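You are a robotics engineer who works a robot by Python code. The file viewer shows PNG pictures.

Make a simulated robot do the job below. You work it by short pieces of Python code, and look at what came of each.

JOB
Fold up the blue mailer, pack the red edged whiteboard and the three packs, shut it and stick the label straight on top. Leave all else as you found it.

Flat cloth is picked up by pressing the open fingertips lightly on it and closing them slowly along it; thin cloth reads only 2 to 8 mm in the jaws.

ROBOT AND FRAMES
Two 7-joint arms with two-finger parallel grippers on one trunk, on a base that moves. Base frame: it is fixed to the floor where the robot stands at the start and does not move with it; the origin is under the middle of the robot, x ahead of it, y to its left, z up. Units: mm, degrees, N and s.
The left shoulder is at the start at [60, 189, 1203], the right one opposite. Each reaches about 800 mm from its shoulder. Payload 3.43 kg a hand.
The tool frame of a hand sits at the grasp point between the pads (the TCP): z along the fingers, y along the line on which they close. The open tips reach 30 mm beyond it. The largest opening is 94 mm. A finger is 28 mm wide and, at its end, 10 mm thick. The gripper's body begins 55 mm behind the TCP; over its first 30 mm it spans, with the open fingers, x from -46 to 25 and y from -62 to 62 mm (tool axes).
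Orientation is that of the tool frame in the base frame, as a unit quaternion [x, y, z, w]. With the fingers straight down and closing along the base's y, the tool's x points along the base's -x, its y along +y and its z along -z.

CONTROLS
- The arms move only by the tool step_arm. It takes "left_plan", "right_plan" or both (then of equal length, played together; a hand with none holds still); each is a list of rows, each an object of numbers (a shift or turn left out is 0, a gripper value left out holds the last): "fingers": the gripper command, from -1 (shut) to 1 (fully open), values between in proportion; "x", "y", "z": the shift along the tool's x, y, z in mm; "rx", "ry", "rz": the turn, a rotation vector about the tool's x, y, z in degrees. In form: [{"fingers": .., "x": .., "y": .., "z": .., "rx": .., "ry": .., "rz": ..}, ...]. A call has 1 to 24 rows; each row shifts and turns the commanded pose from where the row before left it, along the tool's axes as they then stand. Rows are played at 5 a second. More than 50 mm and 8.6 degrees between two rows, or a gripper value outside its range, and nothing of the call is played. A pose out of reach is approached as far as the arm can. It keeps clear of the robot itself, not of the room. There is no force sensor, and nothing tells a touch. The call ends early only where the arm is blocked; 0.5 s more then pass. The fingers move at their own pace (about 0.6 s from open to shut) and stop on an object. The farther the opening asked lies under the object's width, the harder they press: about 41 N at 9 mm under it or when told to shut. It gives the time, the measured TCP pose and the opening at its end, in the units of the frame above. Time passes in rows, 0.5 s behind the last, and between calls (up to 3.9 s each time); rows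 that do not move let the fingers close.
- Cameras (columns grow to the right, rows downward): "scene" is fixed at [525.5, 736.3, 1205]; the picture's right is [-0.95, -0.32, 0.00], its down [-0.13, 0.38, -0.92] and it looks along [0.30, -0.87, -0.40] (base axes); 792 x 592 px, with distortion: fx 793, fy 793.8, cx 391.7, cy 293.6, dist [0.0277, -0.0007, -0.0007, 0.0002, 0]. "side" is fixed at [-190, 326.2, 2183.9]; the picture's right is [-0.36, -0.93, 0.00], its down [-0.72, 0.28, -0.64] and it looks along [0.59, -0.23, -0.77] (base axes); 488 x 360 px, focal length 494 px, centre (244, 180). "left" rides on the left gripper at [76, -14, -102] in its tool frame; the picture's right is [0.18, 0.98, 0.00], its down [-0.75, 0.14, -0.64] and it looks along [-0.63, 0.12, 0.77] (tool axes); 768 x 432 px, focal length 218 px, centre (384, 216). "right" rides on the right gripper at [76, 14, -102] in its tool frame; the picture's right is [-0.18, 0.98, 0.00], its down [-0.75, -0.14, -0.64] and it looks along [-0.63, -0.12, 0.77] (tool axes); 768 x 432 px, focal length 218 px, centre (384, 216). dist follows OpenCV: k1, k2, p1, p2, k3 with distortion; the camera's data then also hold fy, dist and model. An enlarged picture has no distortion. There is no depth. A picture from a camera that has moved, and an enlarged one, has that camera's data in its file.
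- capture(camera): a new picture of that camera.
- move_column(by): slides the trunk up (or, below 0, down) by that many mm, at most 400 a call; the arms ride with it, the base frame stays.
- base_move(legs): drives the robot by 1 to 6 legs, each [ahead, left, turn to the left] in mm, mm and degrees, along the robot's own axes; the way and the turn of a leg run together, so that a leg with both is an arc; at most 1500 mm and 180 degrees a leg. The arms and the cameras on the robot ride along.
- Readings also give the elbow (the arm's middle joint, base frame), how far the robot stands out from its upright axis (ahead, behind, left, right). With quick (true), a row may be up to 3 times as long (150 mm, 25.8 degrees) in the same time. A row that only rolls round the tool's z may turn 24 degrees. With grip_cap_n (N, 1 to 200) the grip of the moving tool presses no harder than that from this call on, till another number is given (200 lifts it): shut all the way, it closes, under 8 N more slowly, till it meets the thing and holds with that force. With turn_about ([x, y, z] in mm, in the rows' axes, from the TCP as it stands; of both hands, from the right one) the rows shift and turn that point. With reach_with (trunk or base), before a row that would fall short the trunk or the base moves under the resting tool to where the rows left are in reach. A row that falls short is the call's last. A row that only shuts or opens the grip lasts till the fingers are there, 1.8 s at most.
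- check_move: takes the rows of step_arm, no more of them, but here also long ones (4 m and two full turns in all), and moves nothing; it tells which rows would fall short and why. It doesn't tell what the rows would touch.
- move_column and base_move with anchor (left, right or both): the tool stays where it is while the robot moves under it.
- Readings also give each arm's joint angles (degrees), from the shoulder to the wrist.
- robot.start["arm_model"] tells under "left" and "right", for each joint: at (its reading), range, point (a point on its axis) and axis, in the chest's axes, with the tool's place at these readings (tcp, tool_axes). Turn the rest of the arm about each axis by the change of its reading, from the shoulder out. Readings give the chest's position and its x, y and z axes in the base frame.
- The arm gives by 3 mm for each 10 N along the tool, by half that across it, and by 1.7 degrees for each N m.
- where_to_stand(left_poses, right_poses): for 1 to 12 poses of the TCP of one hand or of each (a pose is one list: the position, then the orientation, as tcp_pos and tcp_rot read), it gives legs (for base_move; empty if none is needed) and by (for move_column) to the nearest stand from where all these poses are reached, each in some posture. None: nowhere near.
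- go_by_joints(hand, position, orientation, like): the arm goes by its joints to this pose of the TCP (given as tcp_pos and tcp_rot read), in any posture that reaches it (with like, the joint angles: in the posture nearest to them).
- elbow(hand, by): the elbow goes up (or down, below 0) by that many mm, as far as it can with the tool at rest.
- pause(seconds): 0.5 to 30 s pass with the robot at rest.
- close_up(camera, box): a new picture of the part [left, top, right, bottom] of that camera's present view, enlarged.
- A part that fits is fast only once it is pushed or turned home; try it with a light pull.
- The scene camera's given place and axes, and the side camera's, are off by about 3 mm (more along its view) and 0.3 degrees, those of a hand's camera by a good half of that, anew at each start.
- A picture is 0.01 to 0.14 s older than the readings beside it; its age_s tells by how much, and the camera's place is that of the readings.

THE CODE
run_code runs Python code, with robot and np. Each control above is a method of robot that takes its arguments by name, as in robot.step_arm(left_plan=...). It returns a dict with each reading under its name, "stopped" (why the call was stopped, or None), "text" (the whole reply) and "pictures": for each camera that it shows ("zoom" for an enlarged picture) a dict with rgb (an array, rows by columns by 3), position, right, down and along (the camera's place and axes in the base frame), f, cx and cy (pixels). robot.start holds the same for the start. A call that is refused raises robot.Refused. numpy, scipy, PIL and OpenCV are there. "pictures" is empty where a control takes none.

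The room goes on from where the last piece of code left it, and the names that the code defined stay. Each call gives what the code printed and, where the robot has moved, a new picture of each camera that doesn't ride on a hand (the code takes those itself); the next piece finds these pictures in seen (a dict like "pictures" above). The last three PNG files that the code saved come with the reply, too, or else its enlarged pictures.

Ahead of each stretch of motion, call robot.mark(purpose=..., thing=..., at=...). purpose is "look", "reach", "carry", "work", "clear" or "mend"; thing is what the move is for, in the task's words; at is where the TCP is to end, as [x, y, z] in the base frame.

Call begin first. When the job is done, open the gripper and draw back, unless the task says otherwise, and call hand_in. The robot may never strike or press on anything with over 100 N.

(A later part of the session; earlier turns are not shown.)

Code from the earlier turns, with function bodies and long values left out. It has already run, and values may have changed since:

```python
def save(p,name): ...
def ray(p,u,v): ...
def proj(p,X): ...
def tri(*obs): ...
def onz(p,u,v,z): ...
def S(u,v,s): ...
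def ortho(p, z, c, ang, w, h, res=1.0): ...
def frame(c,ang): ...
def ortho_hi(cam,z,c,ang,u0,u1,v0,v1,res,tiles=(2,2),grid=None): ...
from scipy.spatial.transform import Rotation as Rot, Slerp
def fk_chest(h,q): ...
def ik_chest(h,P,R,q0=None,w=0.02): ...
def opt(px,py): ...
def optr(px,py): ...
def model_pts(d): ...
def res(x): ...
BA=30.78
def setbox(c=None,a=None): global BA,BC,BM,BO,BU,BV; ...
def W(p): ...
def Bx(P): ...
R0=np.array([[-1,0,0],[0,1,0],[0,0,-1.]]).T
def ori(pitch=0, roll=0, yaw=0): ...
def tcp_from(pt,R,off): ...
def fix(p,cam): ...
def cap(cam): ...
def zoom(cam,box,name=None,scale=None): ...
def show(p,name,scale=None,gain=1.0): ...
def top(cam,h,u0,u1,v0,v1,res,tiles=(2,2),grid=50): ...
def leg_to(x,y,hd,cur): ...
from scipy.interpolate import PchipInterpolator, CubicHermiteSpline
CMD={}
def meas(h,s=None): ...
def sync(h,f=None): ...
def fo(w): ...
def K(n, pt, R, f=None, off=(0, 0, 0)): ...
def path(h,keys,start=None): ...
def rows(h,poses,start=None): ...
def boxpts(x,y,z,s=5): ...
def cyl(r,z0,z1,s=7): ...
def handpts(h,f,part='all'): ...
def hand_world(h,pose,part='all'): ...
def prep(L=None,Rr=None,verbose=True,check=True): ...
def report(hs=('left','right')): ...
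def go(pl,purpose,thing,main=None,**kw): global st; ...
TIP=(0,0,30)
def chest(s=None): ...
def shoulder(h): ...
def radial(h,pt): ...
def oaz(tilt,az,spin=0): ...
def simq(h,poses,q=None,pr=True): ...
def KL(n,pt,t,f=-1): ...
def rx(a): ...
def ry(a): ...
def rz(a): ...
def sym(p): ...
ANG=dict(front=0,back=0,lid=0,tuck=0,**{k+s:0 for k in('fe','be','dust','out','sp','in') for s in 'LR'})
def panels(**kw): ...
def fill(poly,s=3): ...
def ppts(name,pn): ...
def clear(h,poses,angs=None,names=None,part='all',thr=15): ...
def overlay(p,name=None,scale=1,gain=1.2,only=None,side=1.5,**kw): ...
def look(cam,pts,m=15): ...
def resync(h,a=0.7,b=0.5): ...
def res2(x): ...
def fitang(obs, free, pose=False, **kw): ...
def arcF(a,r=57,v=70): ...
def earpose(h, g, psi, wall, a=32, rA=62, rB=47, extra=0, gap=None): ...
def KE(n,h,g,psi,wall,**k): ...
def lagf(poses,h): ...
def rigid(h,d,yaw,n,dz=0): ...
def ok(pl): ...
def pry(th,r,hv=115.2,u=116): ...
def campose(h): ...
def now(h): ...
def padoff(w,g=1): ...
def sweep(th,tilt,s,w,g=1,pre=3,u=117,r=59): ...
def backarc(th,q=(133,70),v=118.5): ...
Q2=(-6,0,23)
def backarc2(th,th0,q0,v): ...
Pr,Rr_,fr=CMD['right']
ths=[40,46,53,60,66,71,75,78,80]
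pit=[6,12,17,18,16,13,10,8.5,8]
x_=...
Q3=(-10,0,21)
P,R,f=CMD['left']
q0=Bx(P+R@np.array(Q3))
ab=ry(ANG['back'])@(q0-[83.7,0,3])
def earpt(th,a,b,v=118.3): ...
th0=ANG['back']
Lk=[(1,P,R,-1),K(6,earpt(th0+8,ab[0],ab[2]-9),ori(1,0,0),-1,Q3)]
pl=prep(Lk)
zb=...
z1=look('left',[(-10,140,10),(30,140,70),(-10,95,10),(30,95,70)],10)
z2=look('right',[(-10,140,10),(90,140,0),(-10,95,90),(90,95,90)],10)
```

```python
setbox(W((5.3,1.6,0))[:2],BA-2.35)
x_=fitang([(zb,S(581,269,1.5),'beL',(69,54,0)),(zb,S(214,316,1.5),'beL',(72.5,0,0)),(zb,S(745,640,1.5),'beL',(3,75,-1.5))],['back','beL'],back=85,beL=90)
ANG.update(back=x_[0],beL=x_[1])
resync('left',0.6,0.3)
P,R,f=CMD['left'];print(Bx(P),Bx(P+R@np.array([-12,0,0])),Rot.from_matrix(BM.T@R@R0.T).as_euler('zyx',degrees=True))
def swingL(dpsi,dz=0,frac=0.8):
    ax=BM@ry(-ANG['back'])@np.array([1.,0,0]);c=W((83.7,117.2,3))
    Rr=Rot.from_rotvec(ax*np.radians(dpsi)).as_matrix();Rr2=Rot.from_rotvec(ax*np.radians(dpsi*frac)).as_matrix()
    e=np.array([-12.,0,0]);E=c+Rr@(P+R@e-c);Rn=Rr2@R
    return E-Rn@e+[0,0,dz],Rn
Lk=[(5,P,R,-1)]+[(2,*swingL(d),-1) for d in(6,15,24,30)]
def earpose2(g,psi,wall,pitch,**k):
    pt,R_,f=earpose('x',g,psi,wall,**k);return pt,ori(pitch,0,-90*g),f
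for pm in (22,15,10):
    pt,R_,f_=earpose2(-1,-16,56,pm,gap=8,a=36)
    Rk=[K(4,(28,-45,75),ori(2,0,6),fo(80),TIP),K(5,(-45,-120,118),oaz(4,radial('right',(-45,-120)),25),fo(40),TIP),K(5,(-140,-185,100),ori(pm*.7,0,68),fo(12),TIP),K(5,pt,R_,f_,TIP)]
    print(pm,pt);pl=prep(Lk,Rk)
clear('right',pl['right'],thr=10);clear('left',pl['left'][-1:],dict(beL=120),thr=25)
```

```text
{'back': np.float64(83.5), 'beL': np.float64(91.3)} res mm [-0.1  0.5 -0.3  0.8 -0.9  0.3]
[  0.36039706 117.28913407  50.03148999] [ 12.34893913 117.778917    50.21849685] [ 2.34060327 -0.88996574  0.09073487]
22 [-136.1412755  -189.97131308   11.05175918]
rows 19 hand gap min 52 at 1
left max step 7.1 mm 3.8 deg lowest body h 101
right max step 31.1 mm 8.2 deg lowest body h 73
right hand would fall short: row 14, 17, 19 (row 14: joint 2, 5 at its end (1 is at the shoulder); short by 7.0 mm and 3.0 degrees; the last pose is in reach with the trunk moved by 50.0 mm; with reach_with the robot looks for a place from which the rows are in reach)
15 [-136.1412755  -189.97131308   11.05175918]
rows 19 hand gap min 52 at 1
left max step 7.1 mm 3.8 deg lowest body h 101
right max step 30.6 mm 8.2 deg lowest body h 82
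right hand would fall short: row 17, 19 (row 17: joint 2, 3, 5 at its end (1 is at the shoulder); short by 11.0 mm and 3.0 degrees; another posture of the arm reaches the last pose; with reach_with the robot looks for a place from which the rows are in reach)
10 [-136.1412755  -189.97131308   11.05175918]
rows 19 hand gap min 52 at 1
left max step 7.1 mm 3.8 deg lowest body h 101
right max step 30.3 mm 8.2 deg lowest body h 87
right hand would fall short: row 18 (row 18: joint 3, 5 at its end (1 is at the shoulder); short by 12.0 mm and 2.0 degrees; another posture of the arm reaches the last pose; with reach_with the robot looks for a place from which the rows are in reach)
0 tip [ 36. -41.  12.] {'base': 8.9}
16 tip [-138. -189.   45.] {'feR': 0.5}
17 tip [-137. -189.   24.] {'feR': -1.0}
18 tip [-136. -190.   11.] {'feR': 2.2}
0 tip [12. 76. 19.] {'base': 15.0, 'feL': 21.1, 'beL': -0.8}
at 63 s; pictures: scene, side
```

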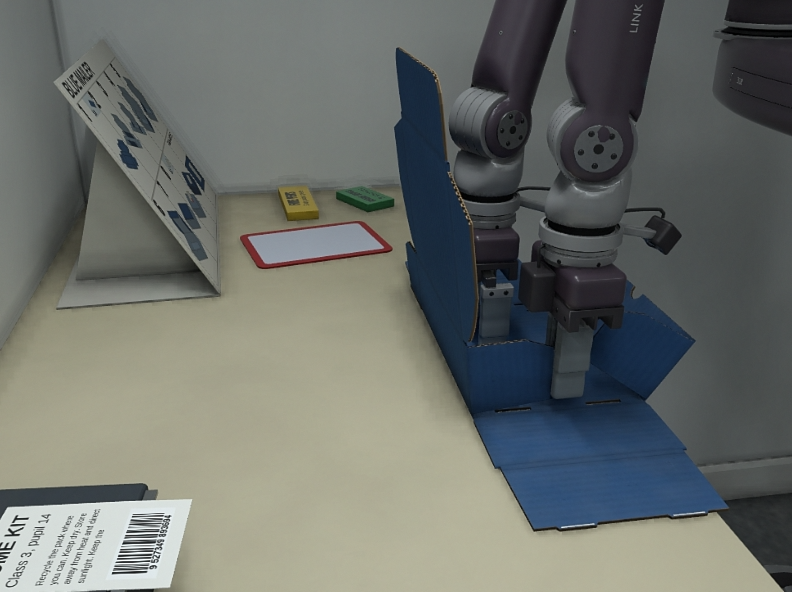

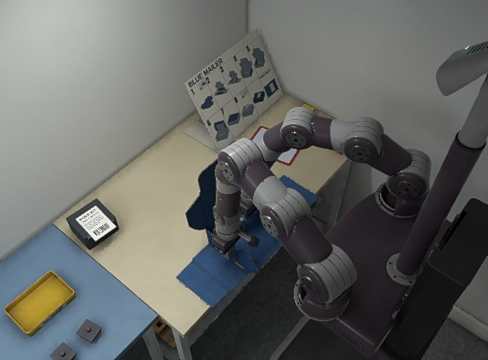

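```python
def dec(h,R,pt):
    # R in box axes -> (radial tilt, tangential tilt, yaw)
    z=R[:,2];ax=np.cross([0,0,-1.],z);s=np.linalg.norm(ax);an=np.arctan2(s,-z[2])
    T=Rot.from_rotvec(ax/s*an).as_matrix() if s>1e-9 else np.eye(3)
    Y=T.T@R@R0.T;yaw=np.degrees(np.arctan2(Y[1,0],Y[0,0]))
    d=z[:2]/max(np.linalg.norm(z[:2]),1e-9)*np.degrees(an);a=np.radians(radial(h,pt))
    return d@[np.cos(a),np.sin(a)],d@[-np.sin(a),np.cos(a)],yaw
def enc(h,tr,tt,yaw,pt):
    a=np.radians(radial(h,pt));d=tr*np.array([np.cos(a),np.sin(a)])+tt*np.array([-np.sin(a),np.cos(a)])
    return Rot.from_rotvec(np.radians([d[1],-d[0],0])).as_matrix()@rz(yaw)@R0
def KR(h,n,pt,tr,tt,yaw,f=None,off=(0,0,0)): return K(n,pt,enc(h,tr,tt,yaw,pt),f,off)
def path(h,keys,start=None):
    P0,Ra,f0=start or CMD[h];t=[0];ks=[(P0,Ra)];F=[f0]
    for n,p,r,f in keys: t.append(t[-1]+n);ks.append((p,r));F.append(F[-1] if f is None else f)
    Y=np.array([np.r_[Bx(p),dec(h,BM.T@r,Bx(p))] for p,r in ks]);Y[:,5]=np.degrees(np.unwrap(np.radians(Y[:,5])))
    t=np.array(t,float)
    d=PchipInterpolator(t,Y).derivative()(t) if len(t)>2 else np.zeros_like(Y)
    d[0]=0.6*(Y[1]-Y[0])/(t[1]-t[0]);d[-1]=0.5*(Y[-1]-Y[-2])/(t[-1]-t[-2])
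    tt=np.arange(1,t[-1]+1);Z=CubicHermiteSpline(t,Y,d)(tt);Fi=np.interp(tt,t,F)
    return [(W(z[:3]),BM@enc(h,z[3],z[4],z[5],z[:3]),float(f)) for z,f in zip(Z,Fi)]
print(shoulder('right'),dec('right',ori(10,0,90),(-130,-190,30)))
for pm in (15,8,0):
    Rk=[KR('right',4,(28,-45,75),1,0,8,fo(80),TIP),KR('right',5,(-45,-120,118),pm*.3,0,38,fo(40),TIP),KR('right',5,(-140,-185,100),pm*.6,0,70,fo(12),TIP),KR('right',5,(-150,-190,24),pm,0,90,fo(8),TIP)]
    print(pm);pl=prep(Lk,Rk)
q=simq('right',pl['right'])
```

```text
[-357.09956272 -203.09141096  403.47845   ] (np.float64(9.98342591466735), np.float64(-0.5755058699512574), np.float64(89.99999999999999))
15
rows 19 hand gap min 52 at 1
left max step 7.1 mm 3.8 deg lowest body h 101
right max step 29.3 mm 7.1 deg lowest body h 94
every row is in reach
8
rows 19 hand gap min 52 at 1
left max step 7.1 mm 3.8 deg lowest body h 101
right max step 29.2 mm 7.1 deg lowest body h 98
every row is in reach
0
rows 19 hand gap min 52 at 1
left max step 7.1 mm 3.8 deg lowest body h 101
right max step 29.1 mm 7.1 deg lowest body h 98
every row is in reach
[ 36. -41.  43.] [-22.  57.  22.  80.   0.  21.  20.] 0.0
[ 34. -42.  66.] [-22.  52.  22.  84.   0.  21.  19.] 0.0
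[ 31. -43.  88.] [-22.  48.  22.  87.   0.  22.  17.] 0.0
[ 28. -45. 105.] [-22.  45.  22.  89.   0.  23.  14.] 0.0
[ 20. -52. 117.] [-22.  42.  23.  92.   0.  22.  10.] 0.0
[  7. -66. 129.] [-20.  38.  24.  96.   0.  21.   3.] 0.0
[-10. -85. 139.] [-19.  34.  25. 101.   0.  19.  -6.] 0.0
[ -28. -104.  145.] [-17.  30.  27. 106.   0.  17. -15.] 0.0
[ -45. -120.  148.] [-15.  27.  28. 110.   0.  14. -23.] 0.0
[ -65. -135.  147.] [-13.  25.  30. 114.   0.  11. -32.] 0.0
[ -89. -152.  144.] [-11.  22.  33. 119.   0.   6. -41.] 0.0
[-112. -167.  141.] [ -8.  20.  36. 123.   1.   2. -50.] 0.0
[-130. -179.  136.] [ -6.  20.  37. 126.  -1.  -2. -58.] 0.0
[-140. -185.  130.] [ -5.  20.  39. 127.  -0.  -5. -65.] 0.0
[-143. -187.  120.] [ -4.  21.  40. 126.  -0.  -7. -70.] 0.0
[-146. -188.  103.] [ -4.  24.  42. 124.  -0. -10. -75.] 0.0
[-147. -189.   83.] [ -4.  28.  44. 121.  -0. -13. -80.] 0.0
[-149. -189.   66.] [ -4.  32.  45. 118.  -0. -15. -84.] 0.0
[-150. -190.   54.] [ -3.  34.  46. 116.  -0. -16. -86.] 0.0
at 63 s; pictures: scene, side
```

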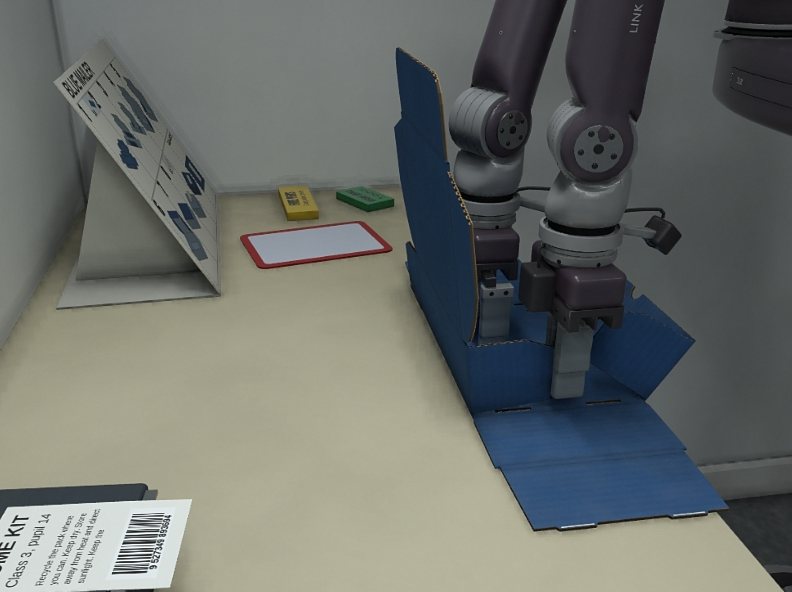

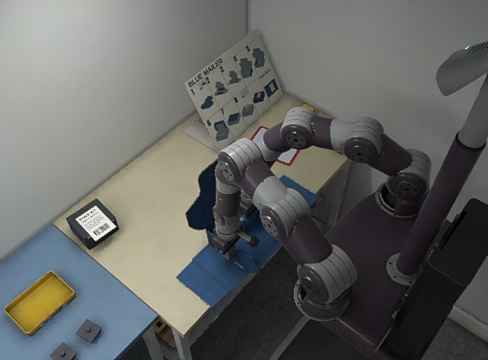

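```python
pm=15
Rk=[KR('right',4,(24,-45,75),1,0,6,fo(80),TIP),KR('right',5,(-48,-120,118),pm*.3,0,38,fo(40),TIP),KR('right',5,(-145,-185,100),pm*.6,0,70,fo(12),TIP),KR('right',5,(-151,-190,24),pm,0,90,fo(8),TIP)]
pl=prep(Lk,Rk);clear('right',pl['right'],thr=12)
if ok(pl):
    go(pl,'reach','blue mailer (right front ear)',main='right',grip_cap_n=20)
    zb=look('scene',[(-20,130,0),(120,130,0),(-20,70,110),(120,130,110)],8);overlay(zb,'z3.png',1.5,gain=1.5,only=['beL','base'],beL=120)
    show(top('scene',3,-120,180,-300,300,0.5,(2,3)),'z1.png',gain=1.4)
    show(cap('right'),'z2.png')
```

```text
rows 19 hand gap min 52 at 1
left max step 7.1 mm 3.8 deg lowest body h 101
right max step 30.1 mm 7.8 deg lowest body h 94
every row is in reach
0 tip [ 35. -41.  13.] {'base': 10.1}
16 tip [-150. -189.   53.] {'feR': 10.7}
left box [13.2 73.5 47.7] meas-cmd [ 1.8 -0.7 -1.1] [ 0.1  0.2 -0.2] grip 6.3 q [-17.  66.  -6. 108. -15.  12.  58.]
right box [-161.1 -191.5   53.3] meas-cmd [-2.3 -1.   0.3] [ 0.1 -0.1 -0.3] grip 9.6 q [ -4.   6.  85. 104.   0. -30. -86.]
at 68 s; pictures: scene, side, z3.png, z1.png, z2.png
```

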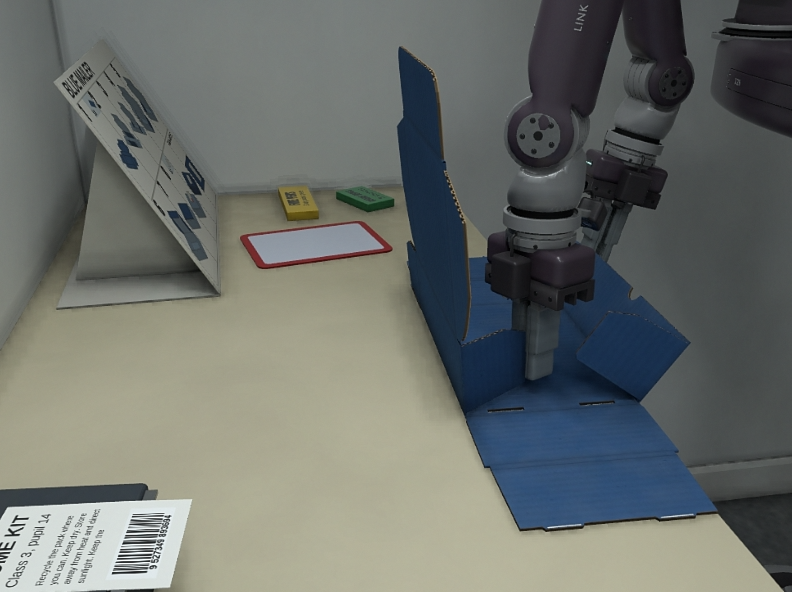

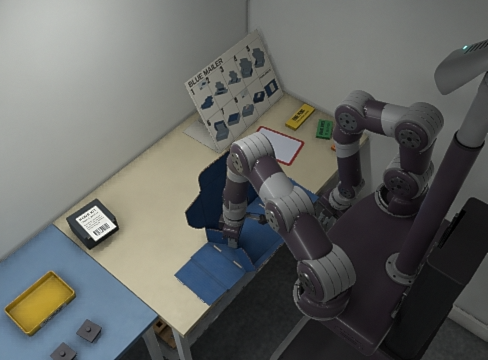

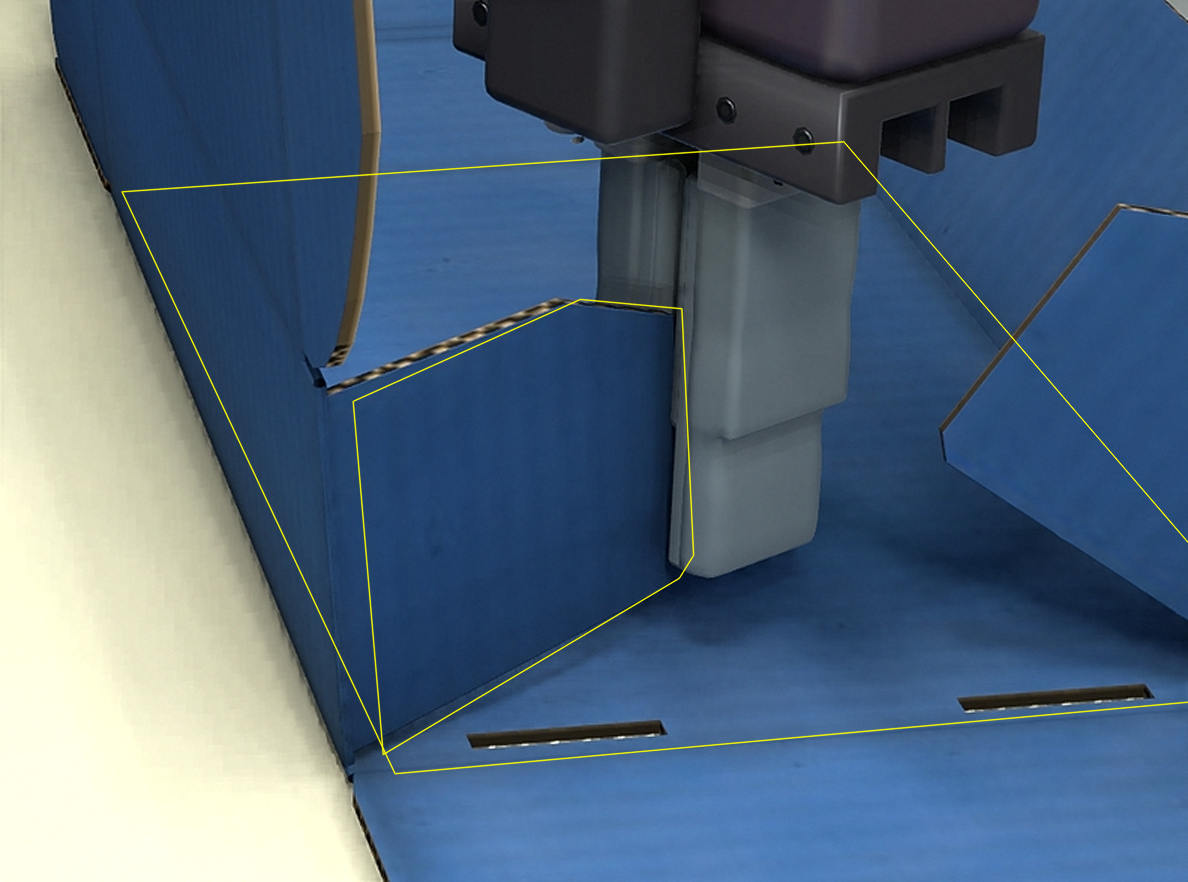

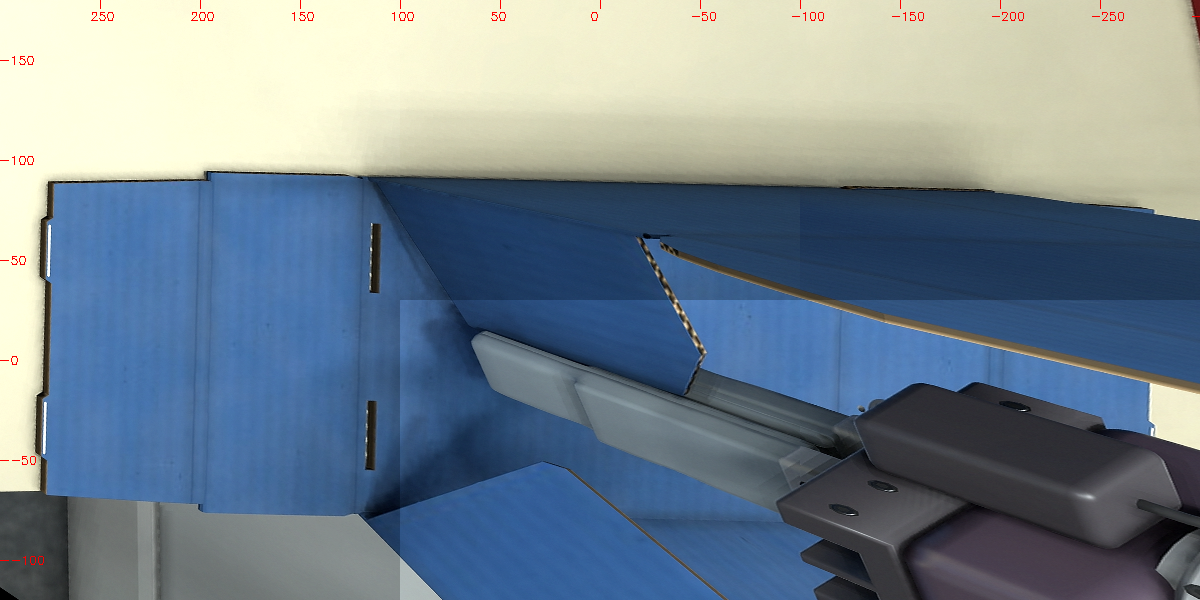

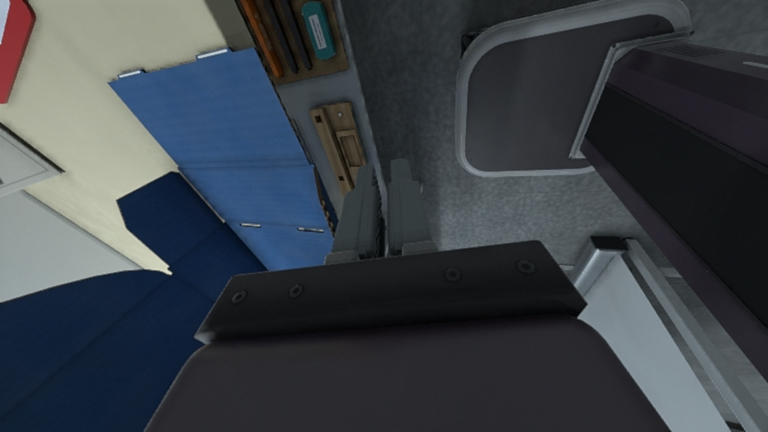

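```python
setbox(W((3.5,0.2,0))[:2],BA-1.4)
x_=fitang([(zb,S(558,301,1.5),'beL',(69,54,0)),(zb,S(329,391,1.5),'beL',(72.5,0,0))],['back','beL'],back=85,beL=120)
ANG.update(back=x_[0],beL=x_[1])
P,R,f=CMD['left'];print(Bx(P))
pl=prep([(2,P,R,-1),(6,P+np.array([0,0,-15.]),R,-1)])
go(pl,'work','blue mailer (back wall)',grip_cap_n=9)
zb=look('scene',[(-20,130,0),(120,130,0),(-20,70,110),(120,130,110)],8);overlay(zb,'z3.png',1.5,gain=1.5,only=['beL','base'])
```

```text
{'back': np.float64(85.0), 'beL': np.float64(121.6)} res mm [-0.2  0.4  0.2  1.3]
[ 6.12923868 74.26342273 48.76453121]
rows 8 hand gap min 163 at 7
left max step 3.4 mm 0.0 deg lowest body h 86
every row is in reach
left box [ 8.  72.4 34.6] meas-cmd [ 1.9 -1.9  0.8] [-0.2  0.3 -0.1] grip 0.0 q [-17.  69.  -5. 107. -15.  11.  57.]
right box [-160.  -195.5   53.6] meas-cmd [-2.5 -0.9  0.6] [ 0.1 -0.1 -0.3] grip 9.6 q [ -4.   6.  85. 104.   0. -30. -86.]
at 69 s; pictures: scene, side, z3.png
```

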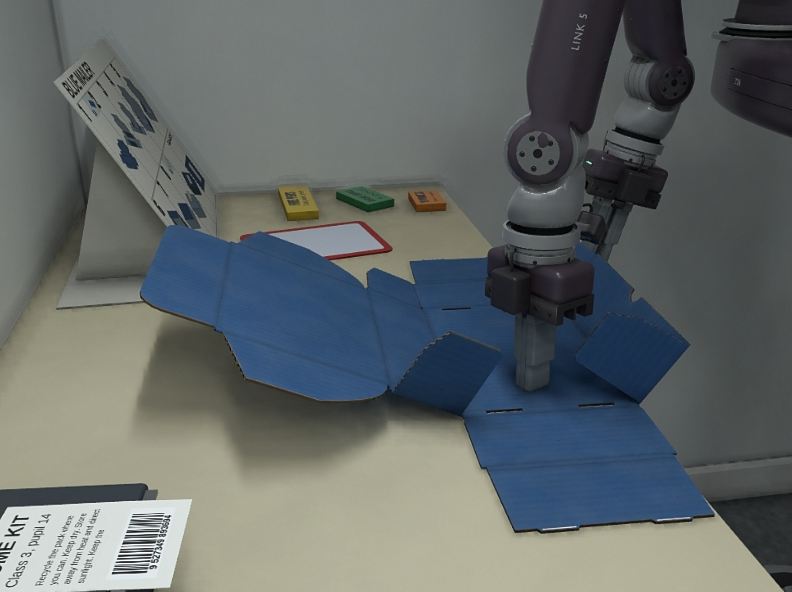

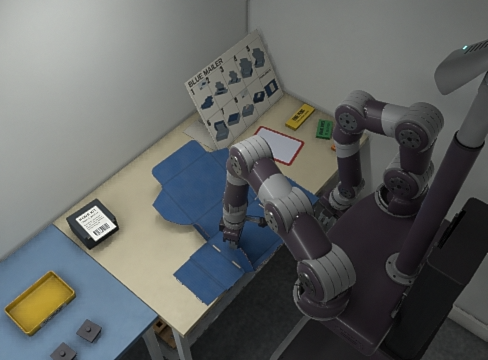

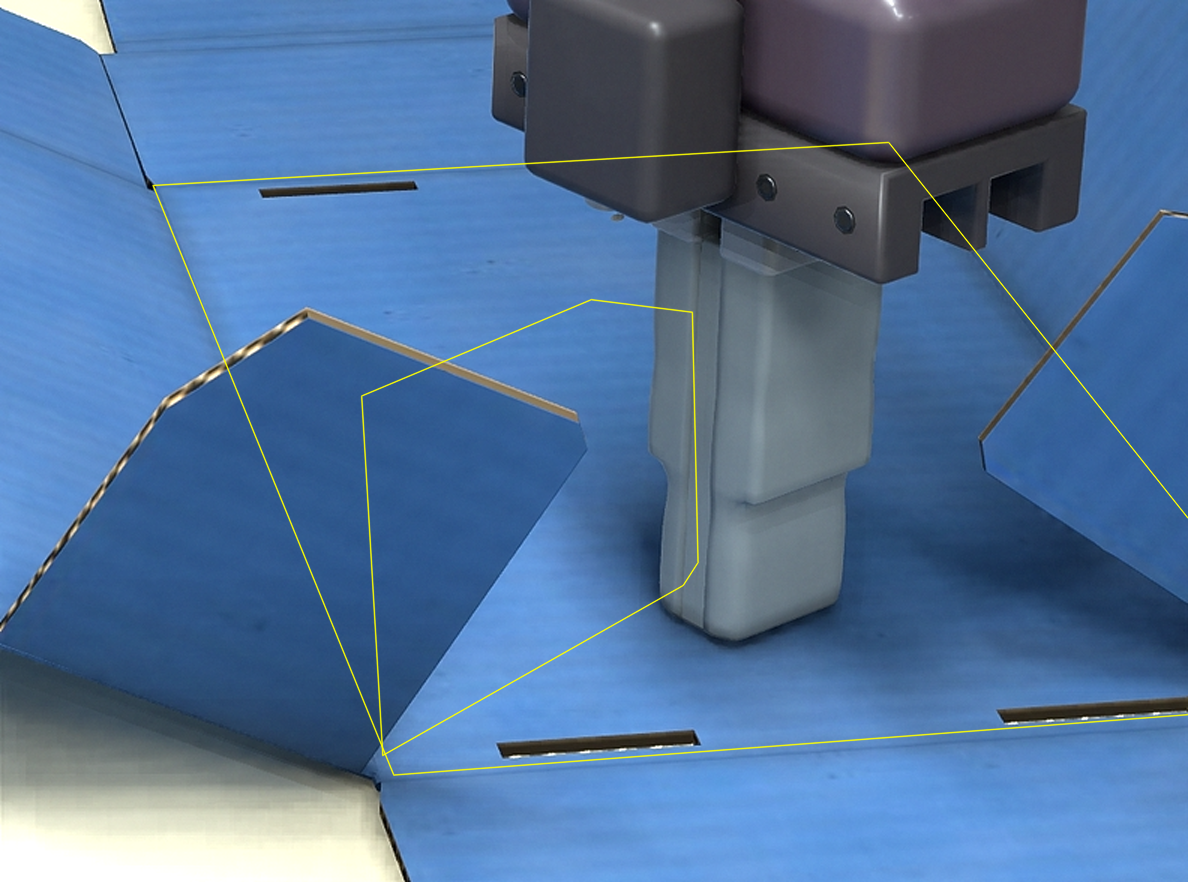

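```python
zz=look('scene',[(-140,280,0),(380,180,100),(380,-100,150),(-140,-200,100)],8);overlay(zz,'z2.png',1.5,back=23,beL=95)
x_=fitang([(zb,S(307,314,1.5),'beL',(56.7,79,0)),(zb,S(165,403,1.5),'beL',(69,54,0)),(zb,S(578,416,1.5),'beL',(6,79,0)),(zb,S(1162,212,1.5),'feL',(56.7,79,-1.5)),(zb,S(982,440,1.5),'feL',(6,79,-1.5)),(zb,S(151,185,1.5),'base',(83.7,-120,1.5)),(zb,S(381,786,1.5),'base',(83.7,120,1.5))],['back','beL','front','feL'],pose=True,back=23,beL=95)
show(top('scene',3,-120,180,-300,300,0.5,(2,3)),'z1.png',gain=1.4)
```

```text
{'back': np.float64(25.7), 'beL': np.float64(82.3), 'front': np.float64(55.8), 'feL': np.float64(104.0), 'du': np.float64(1.6), 'dv': np.float64(2.6), 'dyaw': np.float64(-0.5)} res mm [-0.2 -0.5 -0.1  0.4  0.4  0.1  0.4 -0.2 -0.6  0.2  0.1  0.8  0.  -0.7]
at 69 s; pictures: z2.png, z1.png
```

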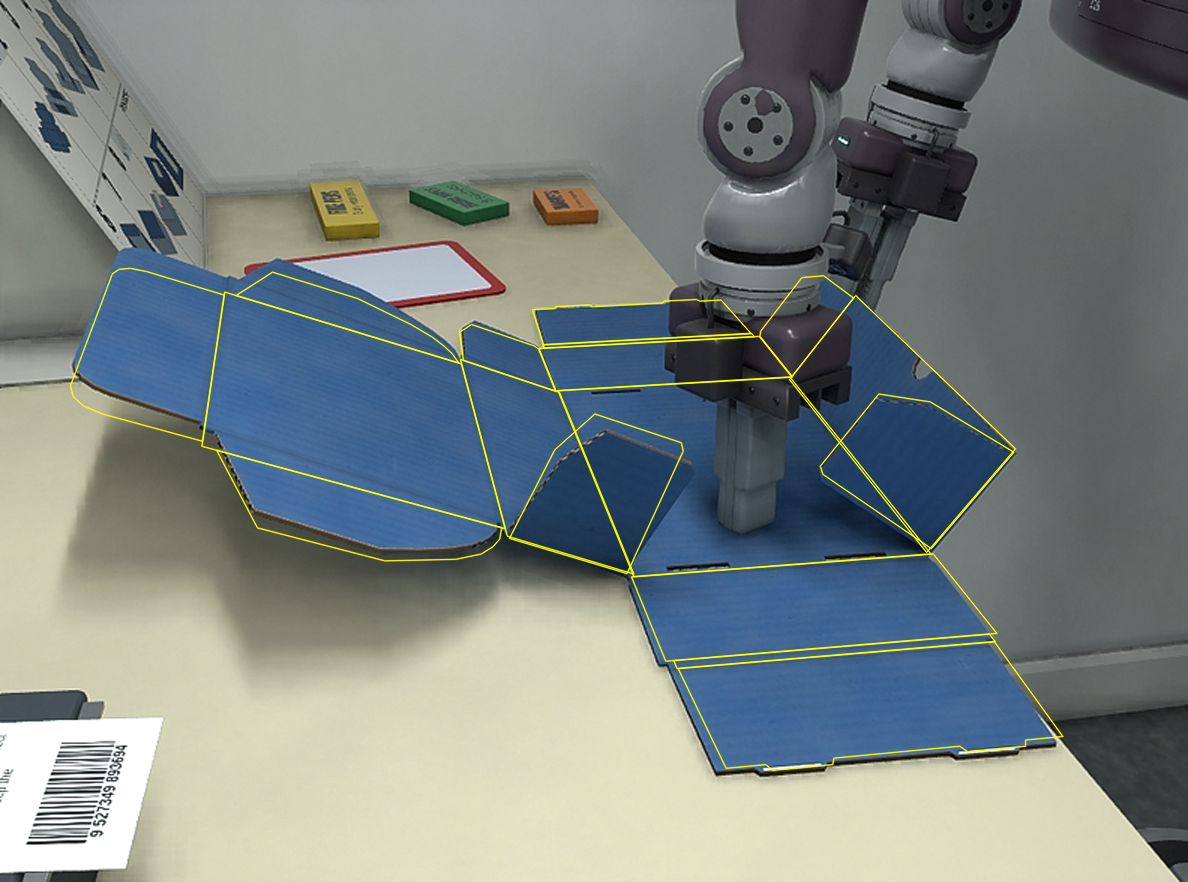

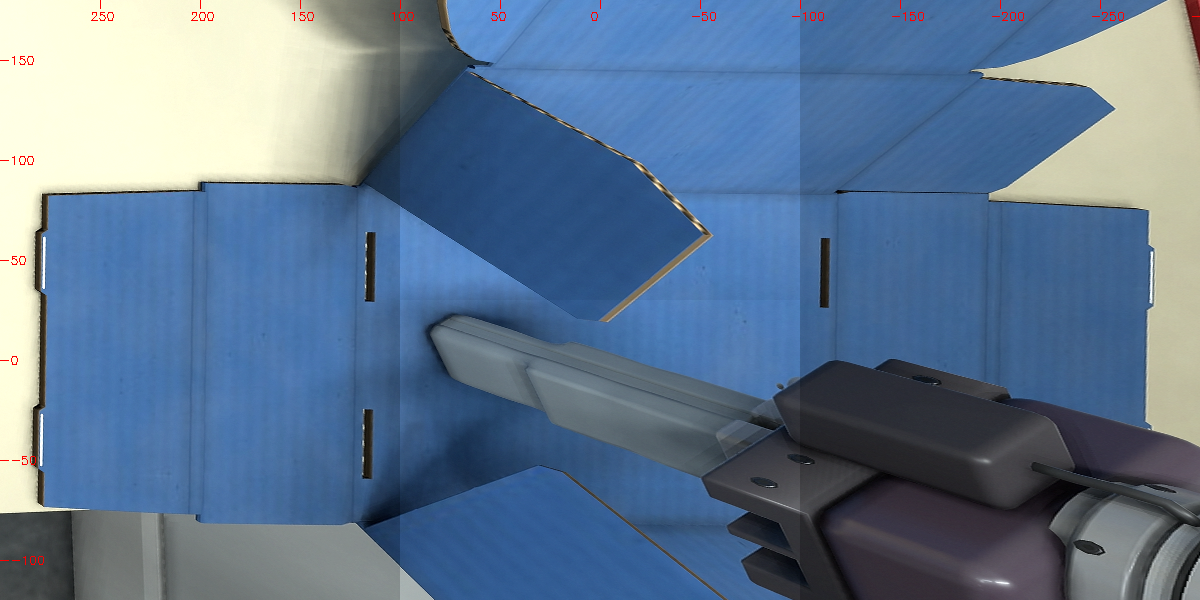

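```python
setbox(W((0.8,2.3,0))[:2],BA-0.8);ANG.update(back=25.7,beL=82.3,front=55.8,feL=104,lid=-1.5)
resync('left',0.6,0.3);resync('right',0.7,0.5)
yw=18;RS=rz(yw)@ori(12)
stand=np.array([83.7-50*np.cos(np.radians(yw)),118.7-50*np.sin(np.radians(yw)),5.8])
Lk=[K(2,(14,78,16),rz(23)@ori(4),fo(30),TIP),K(3,stand+[0,-1,9],RS,1,TIP),K(1,stand+[0,0,3],RS,1,TIP),K(2,stand-[0,0,7.5],RS,1,TIP)]
pl=prep(Lk);clear('left',pl['left'],names=['beL','feL','front','back','lid','dustL'],thr=15)
for b in (35,45,55,65,75,85): print(b,end=' ');clear('left',pl['left'][-1:],dict(back=b),names=['beL','back','lid','dustL'],thr=30)
for b in (70,88): print(b,end=' ');clear('left',pl['left'][-1:],dict(front=b),names=['feL','front'],thr=30)
q=simq('left',pl['left'])
```

```text
rows 8 hand gap min 169 at 0
left max step 12.6 mm 4.0 deg lowest body h 76
every row is in reach
0 tip [ 9. 75. 11.] {'feL': 12.7}
1 tip [14. 78. 16.] {'feL': 8.5}
35 0 tip [ 36. 103.  -2.] {'beL': 13.3, 'back': 15.4}
45 0 tip [ 36. 103.  -2.] {'beL': 6.5, 'back': 15.4}
55 0 tip [ 36. 103.  -2.] {'beL': 1.5, 'back': 15.4}
65 0 tip [ 36. 103.  -2.] {'beL': 0.9, 'back': 15.4}
75 0 tip [ 36. 103.  -2.] {'beL': 5.9, 'back': 15.4}
85 0 tip [ 36. 103.  -2.] {'beL': 10.2, 'back': 15.4, 'lid': 23.5, 'dustL': 27.6}
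70 0 tip [ 36. 103.  -2.] {'feL': 19.1}
88 0 tip [ 36. 103.  -2.] {'feL': 13.4, 'front': 20.3}
[ 8. 73. 41.] [-16.  67.  -5. 108. -17.   9.  57.] 0.0
[12. 77. 46.] [-16.  66.  -4. 109. -23.   6.  59.] 0.0
[19. 85. 46.] [-15.  55.  17.  99. -43.   5.  76.] 0.0
[26. 95. 45.] [-14.  45.  38.  85. -55.   6.  85.] 0.0
[ 30. 100.  44.] [-14.  41.  45.  80. -59.   7.  88.] 0.0
[ 30. 101.  38.] [-13.  41.  47.  78. -60.   7.  88.] 0.0
[ 30. 101.  32.] [-13.  42.  48.  76. -60.   7.  89.] 0.0
[ 30. 101.  28.] [-13.  43.  49.  75. -61.   7.  89.] 0.0
at 69 s; pictures: scene, side
```

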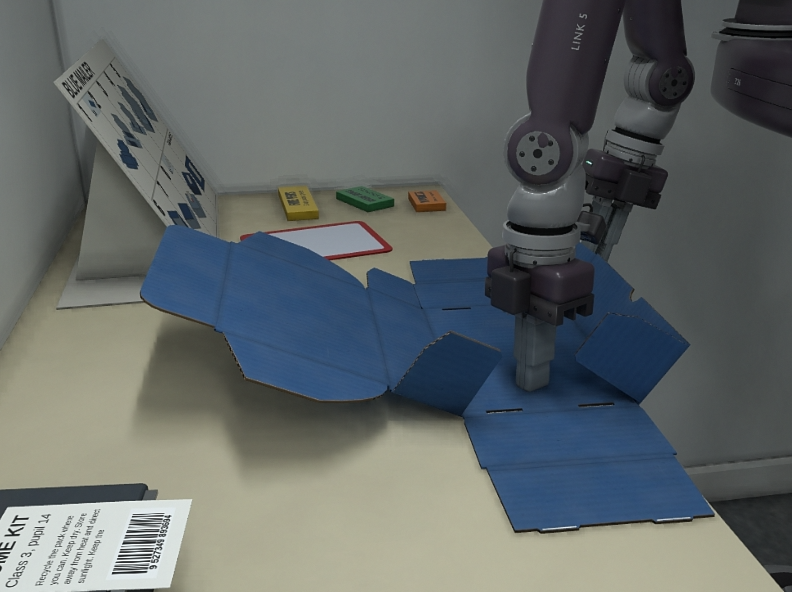

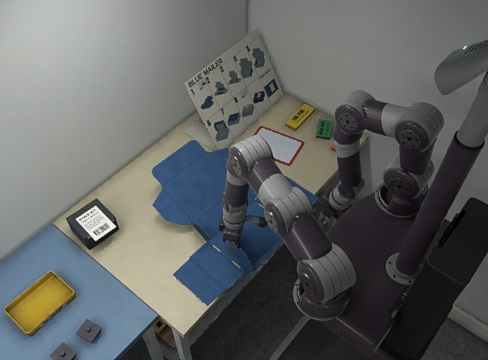

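```python
stand=np.array([83.7-52*np.cos(np.radians(yw)),118.7-52*np.sin(np.radians(yw)),5.8])
Lk=[K(2,(16,79,14),rz(23)@ori(4),fo(24),TIP),K(3,stand+[0,-1,9],RS,1,TIP),K(1,stand+[0,0,3],RS,1,TIP),K(2,stand-[0,0,7.5],RS,1,TIP)]
pl=prep(Lk)
if ok(pl): go(pl,'mend','blue mailer (hold the base)',grip_cap_n=200)
def KF(n,psi,wall,pitch,g=-1,**k):
    pt,R_,f_=earpose('x',g,psi,wall,a=60,**k);return K(n,pt,ori(pitch,0,-90*g),f_)
seqF=[(-6,56,15),(8,57,15),(22,58,15),(38,60,15),(54,62,15),(70,64,15),(85,66,15),(100,68,15),(115,72,15),(130,76,13),(143,80,10),(153,83,7),(160,85,5),(163,85,5),(163,85,5)]
Rk=[KF(2 if i==0 else 1,*a) for i,a in enumerate(seqF)]
ps=path('right',Rk)
pl=prep(Rr=ps)
clear('right',pl['right'],[dict(feR=0)]*2+[dict(feR=a[0],front=a[1]) for a in seqF[1:]],thr=8)
print([round((p[2]+1)*47) for p in pl['right']])
q=simq('right',pl['right'],pr=False);print(np.round(q)[::2])
```

```text
rows 8 hand gap min 170 at 0
left max step 10.7 mm 4.0 deg lowest body h 76
every row is in reach
left box [ 29.  101.4  35.8] meas-cmd [0.7 0.7 8.2] [-0.  -0.1  0.1] grip 93.4 q [-13.  42.  45.  79. -67.   6.  95.]
right box [-159.1 -198.8   53.7] meas-cmd [-1.8  1.   0.3] [ 0.1 -0.1 -0.2] grip 9.6 q [ -4.   7.  85. 104.   0. -30. -86.]
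rows 16 hand gap min 68 at 14
right max step 16.7 mm 3.0 deg lowest body h 79
every row is in reach
1 tip [-132. -193.    9.] {'feR': 4.4}
2 tip [-126. -193.   13.] {'feR': -0.6}
3 tip [-120. -190.   17.] {'feR': -0.0}
4 tip [-111. -182.   23.] {'feR': -0.3}
5 tip [-103. -170.   28.] {'feR': 0.0}
6 tip [ -96. -155.   31.] {'feR': 0.2}
7 tip [ -91. -140.   33.] {'feR': 0.5}
8 tip [ -86. -126.   35.] {'feR': 0.7}
9 tip [ -79. -114.   36.] {'feR': 0.8}
10 tip [ -75. -103.   36.] {'front': 2.9, 'feR': 0.9}
11 tip [-76. -95.  35.] {'front': 2.9, 'feR': 1.1}
12 tip [-78. -91.  34.] {'front': 2.8, 'feR': 1.2}
13 tip [-79. -88.  34.] {'front': 2.7, 'feR': 1.3}
14 tip [-80. -87.  33.] {'front': 2.7, 'feR': 1.4}
15 tip [-80. -87.  33.] {'front': 2.7, 'feR': 1.4}
[7, 6, 23, 40, 53, 64, 70, 72, 66, 55, 43, 35, 29, 23, 21, 21]
[[  -6.   10.   84.   99.    3.  -28.  -85.]
 [  -7.   12.   83.   96.    6.  -26.  -86.]
 [ -10.   11.   80.   97.    8.  -23.  -86.]
 [ -16.   12.   76.   96.   15.  -19.  -86.]
 [ -22.   15.   72.   95.   22.  -16.  -88.]
 [ -25.   20.   65.   94.   30.  -12.  -92.]
 [ -25.   28.   52.   98.   36.   -5.  -98.]
 [ -25.   32.   47.  100.   37.   -4. -100.]]
at 71 s; pictures: scene, side
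```

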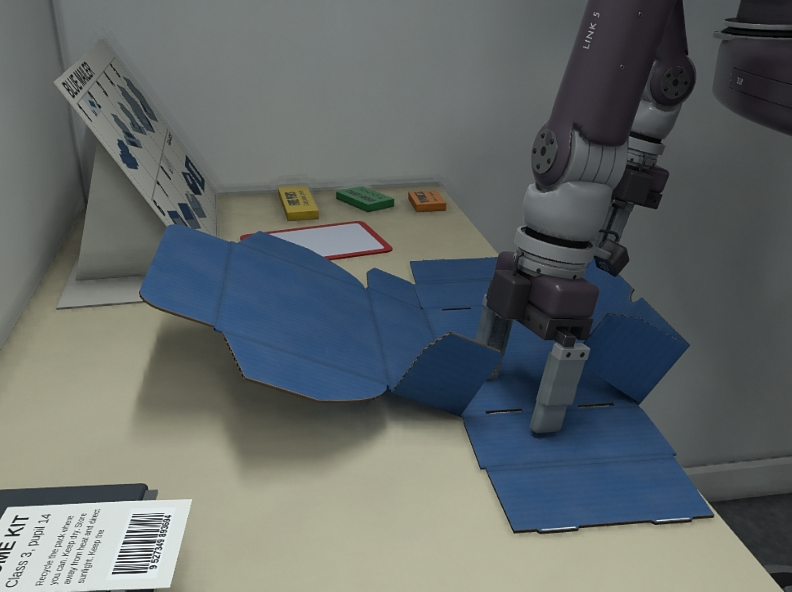

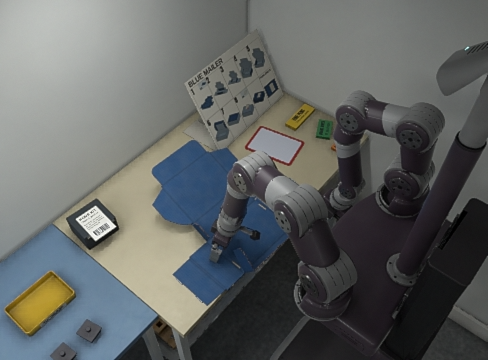

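```python
def KF(n,psi,wall,pitch,g=-1,h='right',**k):
    pt,R_,f_=earpose('x',g,psi,wall,a=60,**k);az=np.radians(radial(h,pt))
    Rz=ori(pitch,0,-90*g);y=Rz[:,1]
    zz_=enc(h,pitch/np.cos(az),0,0,pt)[:,2];y=y-zz_*(y@zz_);y/=np.linalg.norm(y)
    return K(n,pt,np.c_[np.cross(y,zz_),y,zz_],f_)
seqF=[(-8,56,15),(6,57,15),(20,58,15),(36,60,15),(52,62,15),(68,64,15),(84,66,15),(99,68,15),(114,72,14),(128,76,12),(140,80,10),(149,83,7),(155,85,5),(157.5,86,4),(157.5,86,4)]
Rk=[KF(2 if i==0 else 1,*a) for i,a in enumerate(seqF)]
pl=prep(Rr=lagf(path('right',Rk),'right'));print([round((p[2]+1)*47) for p in pl['right']])
if ok(pl):
    go(pl,'work','blue mailer (right front ear)')
    z1=look('right',[(-90,-125,75),(-40,-125,75),(-90,-30,75),(-40,-30,75),(-84,-120,0)],10);overlay(z1,'z1.png',1.3,only=['front','feR','base'],front=86,feR=160)
    z2=look('scene',[(-140,200,0),(100,200,0),(-100,-150,150),(100,-150,100)],8);overlay(z2,'z2.png',1.5,only=['front','feR','feL','base'],front=86,feR=160)
```

```text
rows 17 hand gap min 72 at 14
right max step 17.5 mm 3.3 deg lowest body h 78
every row is in reach
[8, 6, 3, 20, 38, 52, 62, 70, 72, 67, 55, 44, 37, 31, 27, 25, 25]
left box [ 29.1 101.4  35.8] meas-cmd [0.8 0.7 8.2] [-0.1 -0.   0.1] grip 93.5 q [-13.  42.  45.  79. -67.   6.  95.]
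right box [-80.6 -89.3  62.9] meas-cmd [-0.9 -0.4 -0.5] [ 0.   0.1 -0.1] grip 25.4 q [-23.  21.  63.  89.   2.   2. -67.]
at 76 s; pictures: scene, side, z1.png, z2.png
```

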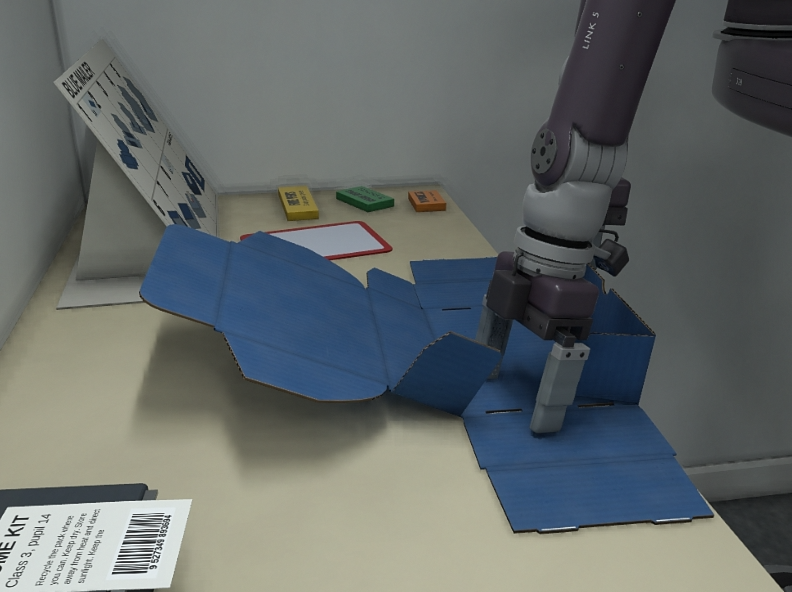

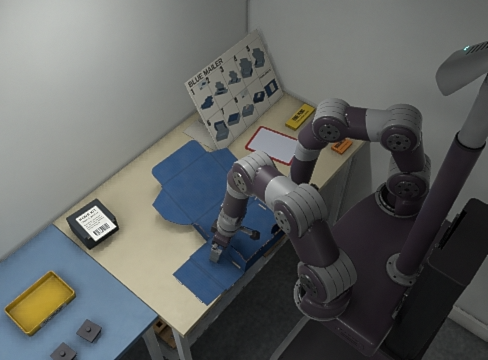

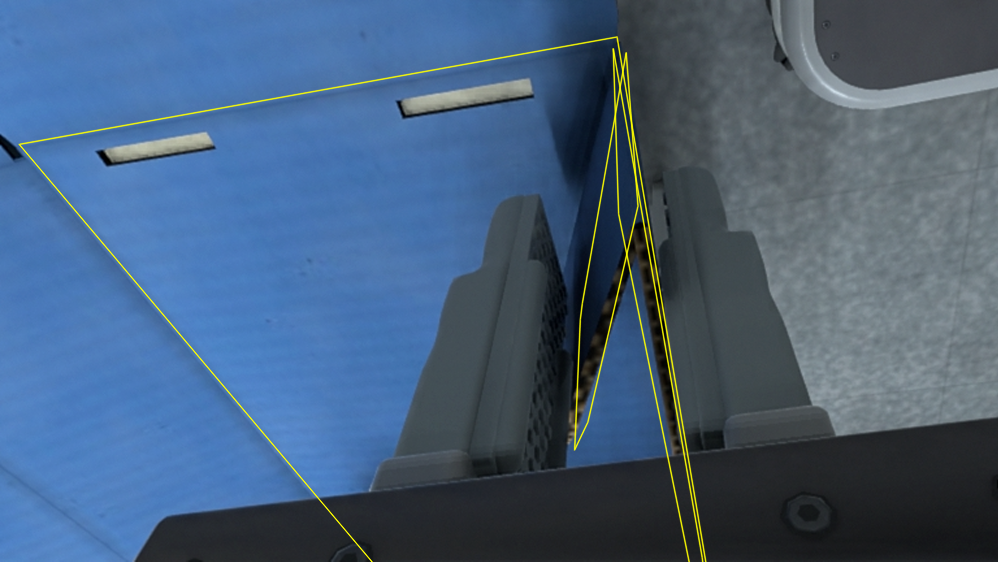

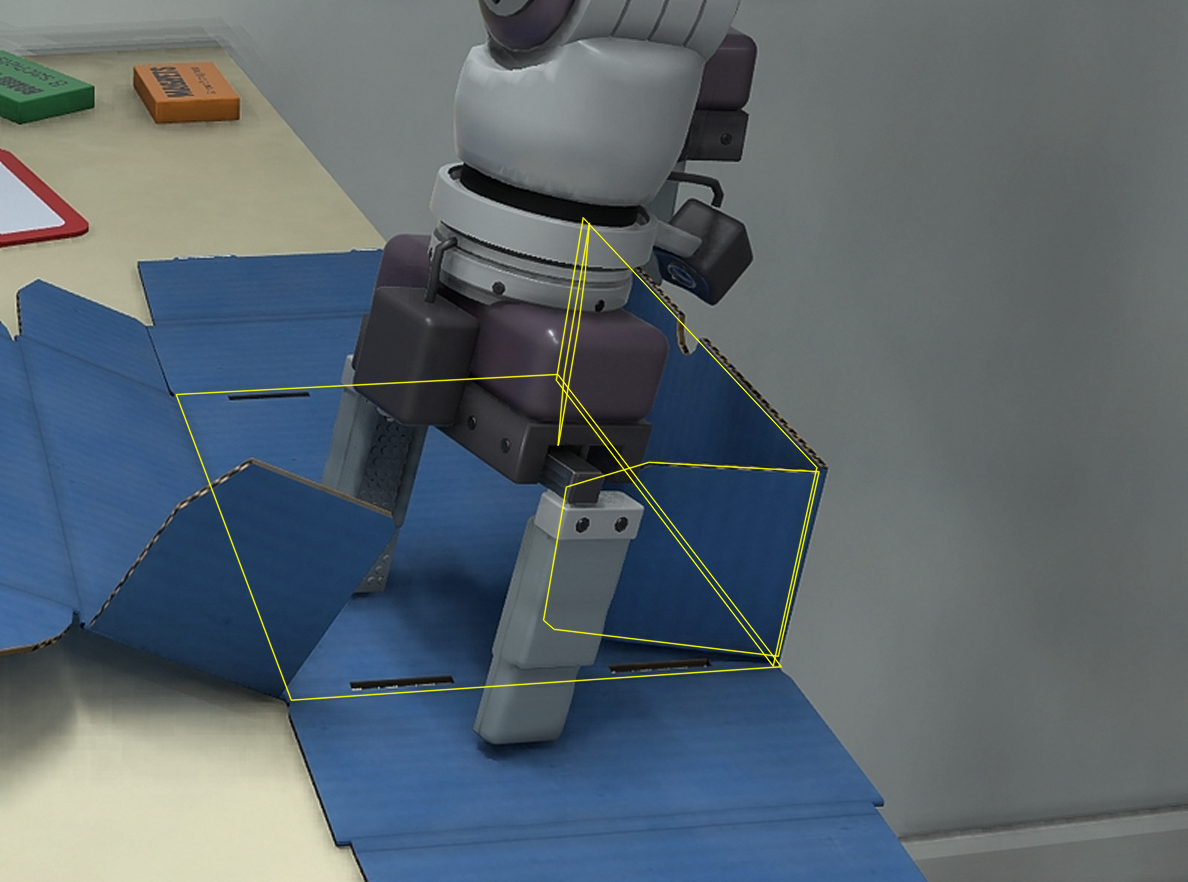

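```python
resync('right',0.5,0.3)
def KFb(n,psi,wall,pitch,back=-5):
    s_,c_=np.sin(np.radians(psi)),np.cos(np.radians(psi));d=47*s_-3*c_ if psi>90 else 62*s_-3*c_-15
    return KF(n,psi,wall,pitch,gap=d-back)
def inwall(wall,a,v,b): return np.array([83.7,0,3])+ry(-wall)@np.array([a,v,b])
def sweepB(th,tilt,s,w,wall,pitch,a=42,g=-1,pre=2,r=59):
    t_=np.radians(th);tt=np.radians(tilt)
    if s is not None: p=np.array([117.2+(79-pre)*np.cos(t_)+3*np.sin(t_),(79-pre)*np.sin(t_)-3*np.cos(t_)])+s*np.array([-np.sin(tt),-np.cos(tt)])
    else: p=np.array([117.2+r*np.cos(t_)+3*np.sin(t_),r*np.sin(t_)-3*np.cos(t_)])
    return inwall(wall,a,g*p[0],p[1]),ry(-pitch)@ori(0,-g*tilt,0),fo(w),padoff(w,g)
Rk1=[KFb(1,148,85,5),KFb(1,132,83,7),KFb(1,115,80,9),KFb(1,101,76,12),KFb(1,92,72,14),KFb(1,80,69,15,-8)]
e0=sweepB(0,28,9,64,25.7,16,a=44);print(e0[0])
Rk2=[KR('right',2,(-92,-175,52),13,0,84,fo(60),TIP),KR('right',4,(-62,-215,95),9,0,56,fo(62),TIP),KR('right',5,(50,-205,78),8,10,20,fo(64),TIP),K(5,e0[0]+[0,-14,8],e0[1],e0[2],e0[3]),K(2,e0[0]+[0,-6,0],e0[1],e0[2],e0[3])]
ps=path('right',Rk1+Rk2)
pl=prep(Rr=ps);clear('right',pl['right'][6:],dict(front=69,feR=85),thr=10)
q=simq('right',pl['right'],pr=False);print(np.round(q)[::2])
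```

```text
[ 128.0944504  -189.97475593   12.21733458]
rows 24 hand gap min 76 at 0
right max step 26.7 mm 8.4 deg lowest body h 72
every row is in reach
15 tip [ 124. -176.   35.] {'beR': 6.3}
16 tip [ 124. -171.   30.] {'beR': 3.7}
17 tip [ 124. -168.   27.] {'beR': 2.1}
[[-22.  21.  63.  89.   1.   1. -66.]
 [-19.  18.  66.  91.  -0.  -6. -69.]
 [-16.  15.  71.  95.  -0. -15. -73.]
 [-11.  12.  72.  99.  -0. -18. -75.]
 [ -5.   8.  69. 103.   0. -12. -72.]
 [  0.   5.  64. 104.   0.  -3. -62.]
 [  2.   7.  63.  97.  10.   4. -58.]
 [  4.  14.  63.  84.  23.  13. -56.]
 [  6.  24.  58.  73.  31.  21. -53.]
 [  9.  33.  58.  60.  45.  28. -58.]
 [ 11.  42.  58.  49.  58.  34. -64.]
 [ 11.  45.  58.  46.  61.  35. -65.]]
at 76 s; pictures: scene, side
```

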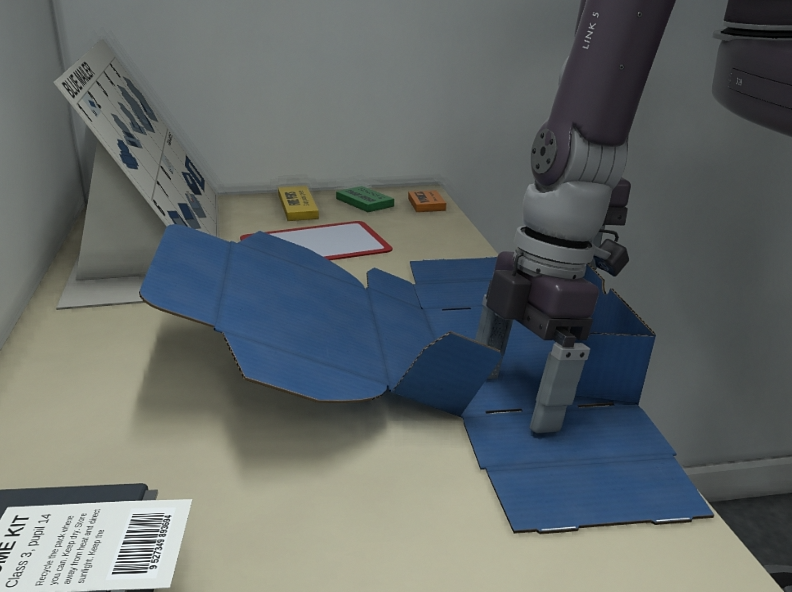

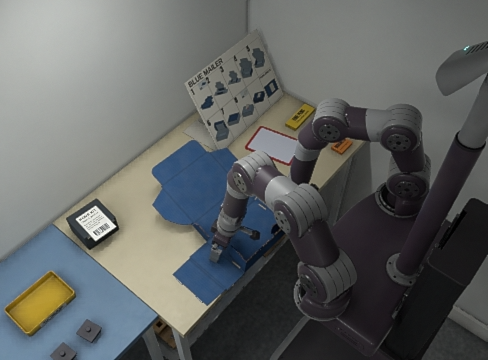

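```python
pl=prep(Rr=lagf(ps[:12],'right')[:12])
if ok(pl):
    go(pl,'clear','blue mailer (right front ear)')
    z1=look('right',[(-130,-140,75),(0,-140,90),(-130,-90,75),(0,-90,75),(-84,-120,0),(0,-140,0)],10);overlay(z1,'z1.png',1.3,only=['front','feR','base'],front=70,feR=85)
    z2=look('scene',[(-140,200,0),(100,200,0),(-100,-150,150),(100,-150,100)],8);overlay(z2,'z2.png',1.5,only=['front','feR','feL','base'],front=70,feR=85)
    z3=look('side',[(-140,200,0),(100,200,0),(-140,-280,100),(100,-280,100)],8);overlay(z3,'z3.png',2,only=['front','feR','feL','base'],front=70,feR=85)
```

```text
rows 12 hand gap min 76 at 0
right max step 20.5 mm 7.9 deg lowest body h 105
every row is in reach
left box [ 29.1 101.3  35.8] meas-cmd [0.8 0.6 8.2] [-0.1 -0.   0.1] grip 93.5 q [-13.  42.  45.  79. -67.   6.  95.]
right box [ -66.2 -213.   125.6] meas-cmd [0.5 2.1 1. ] [-0.1 -0.2 -0.1] grip 62.5 q [  1.   7.  60. 105.   8.  -1. -63.]
at 79 s; pictures: scene, side, z1.png, z2.png, z3.png
```

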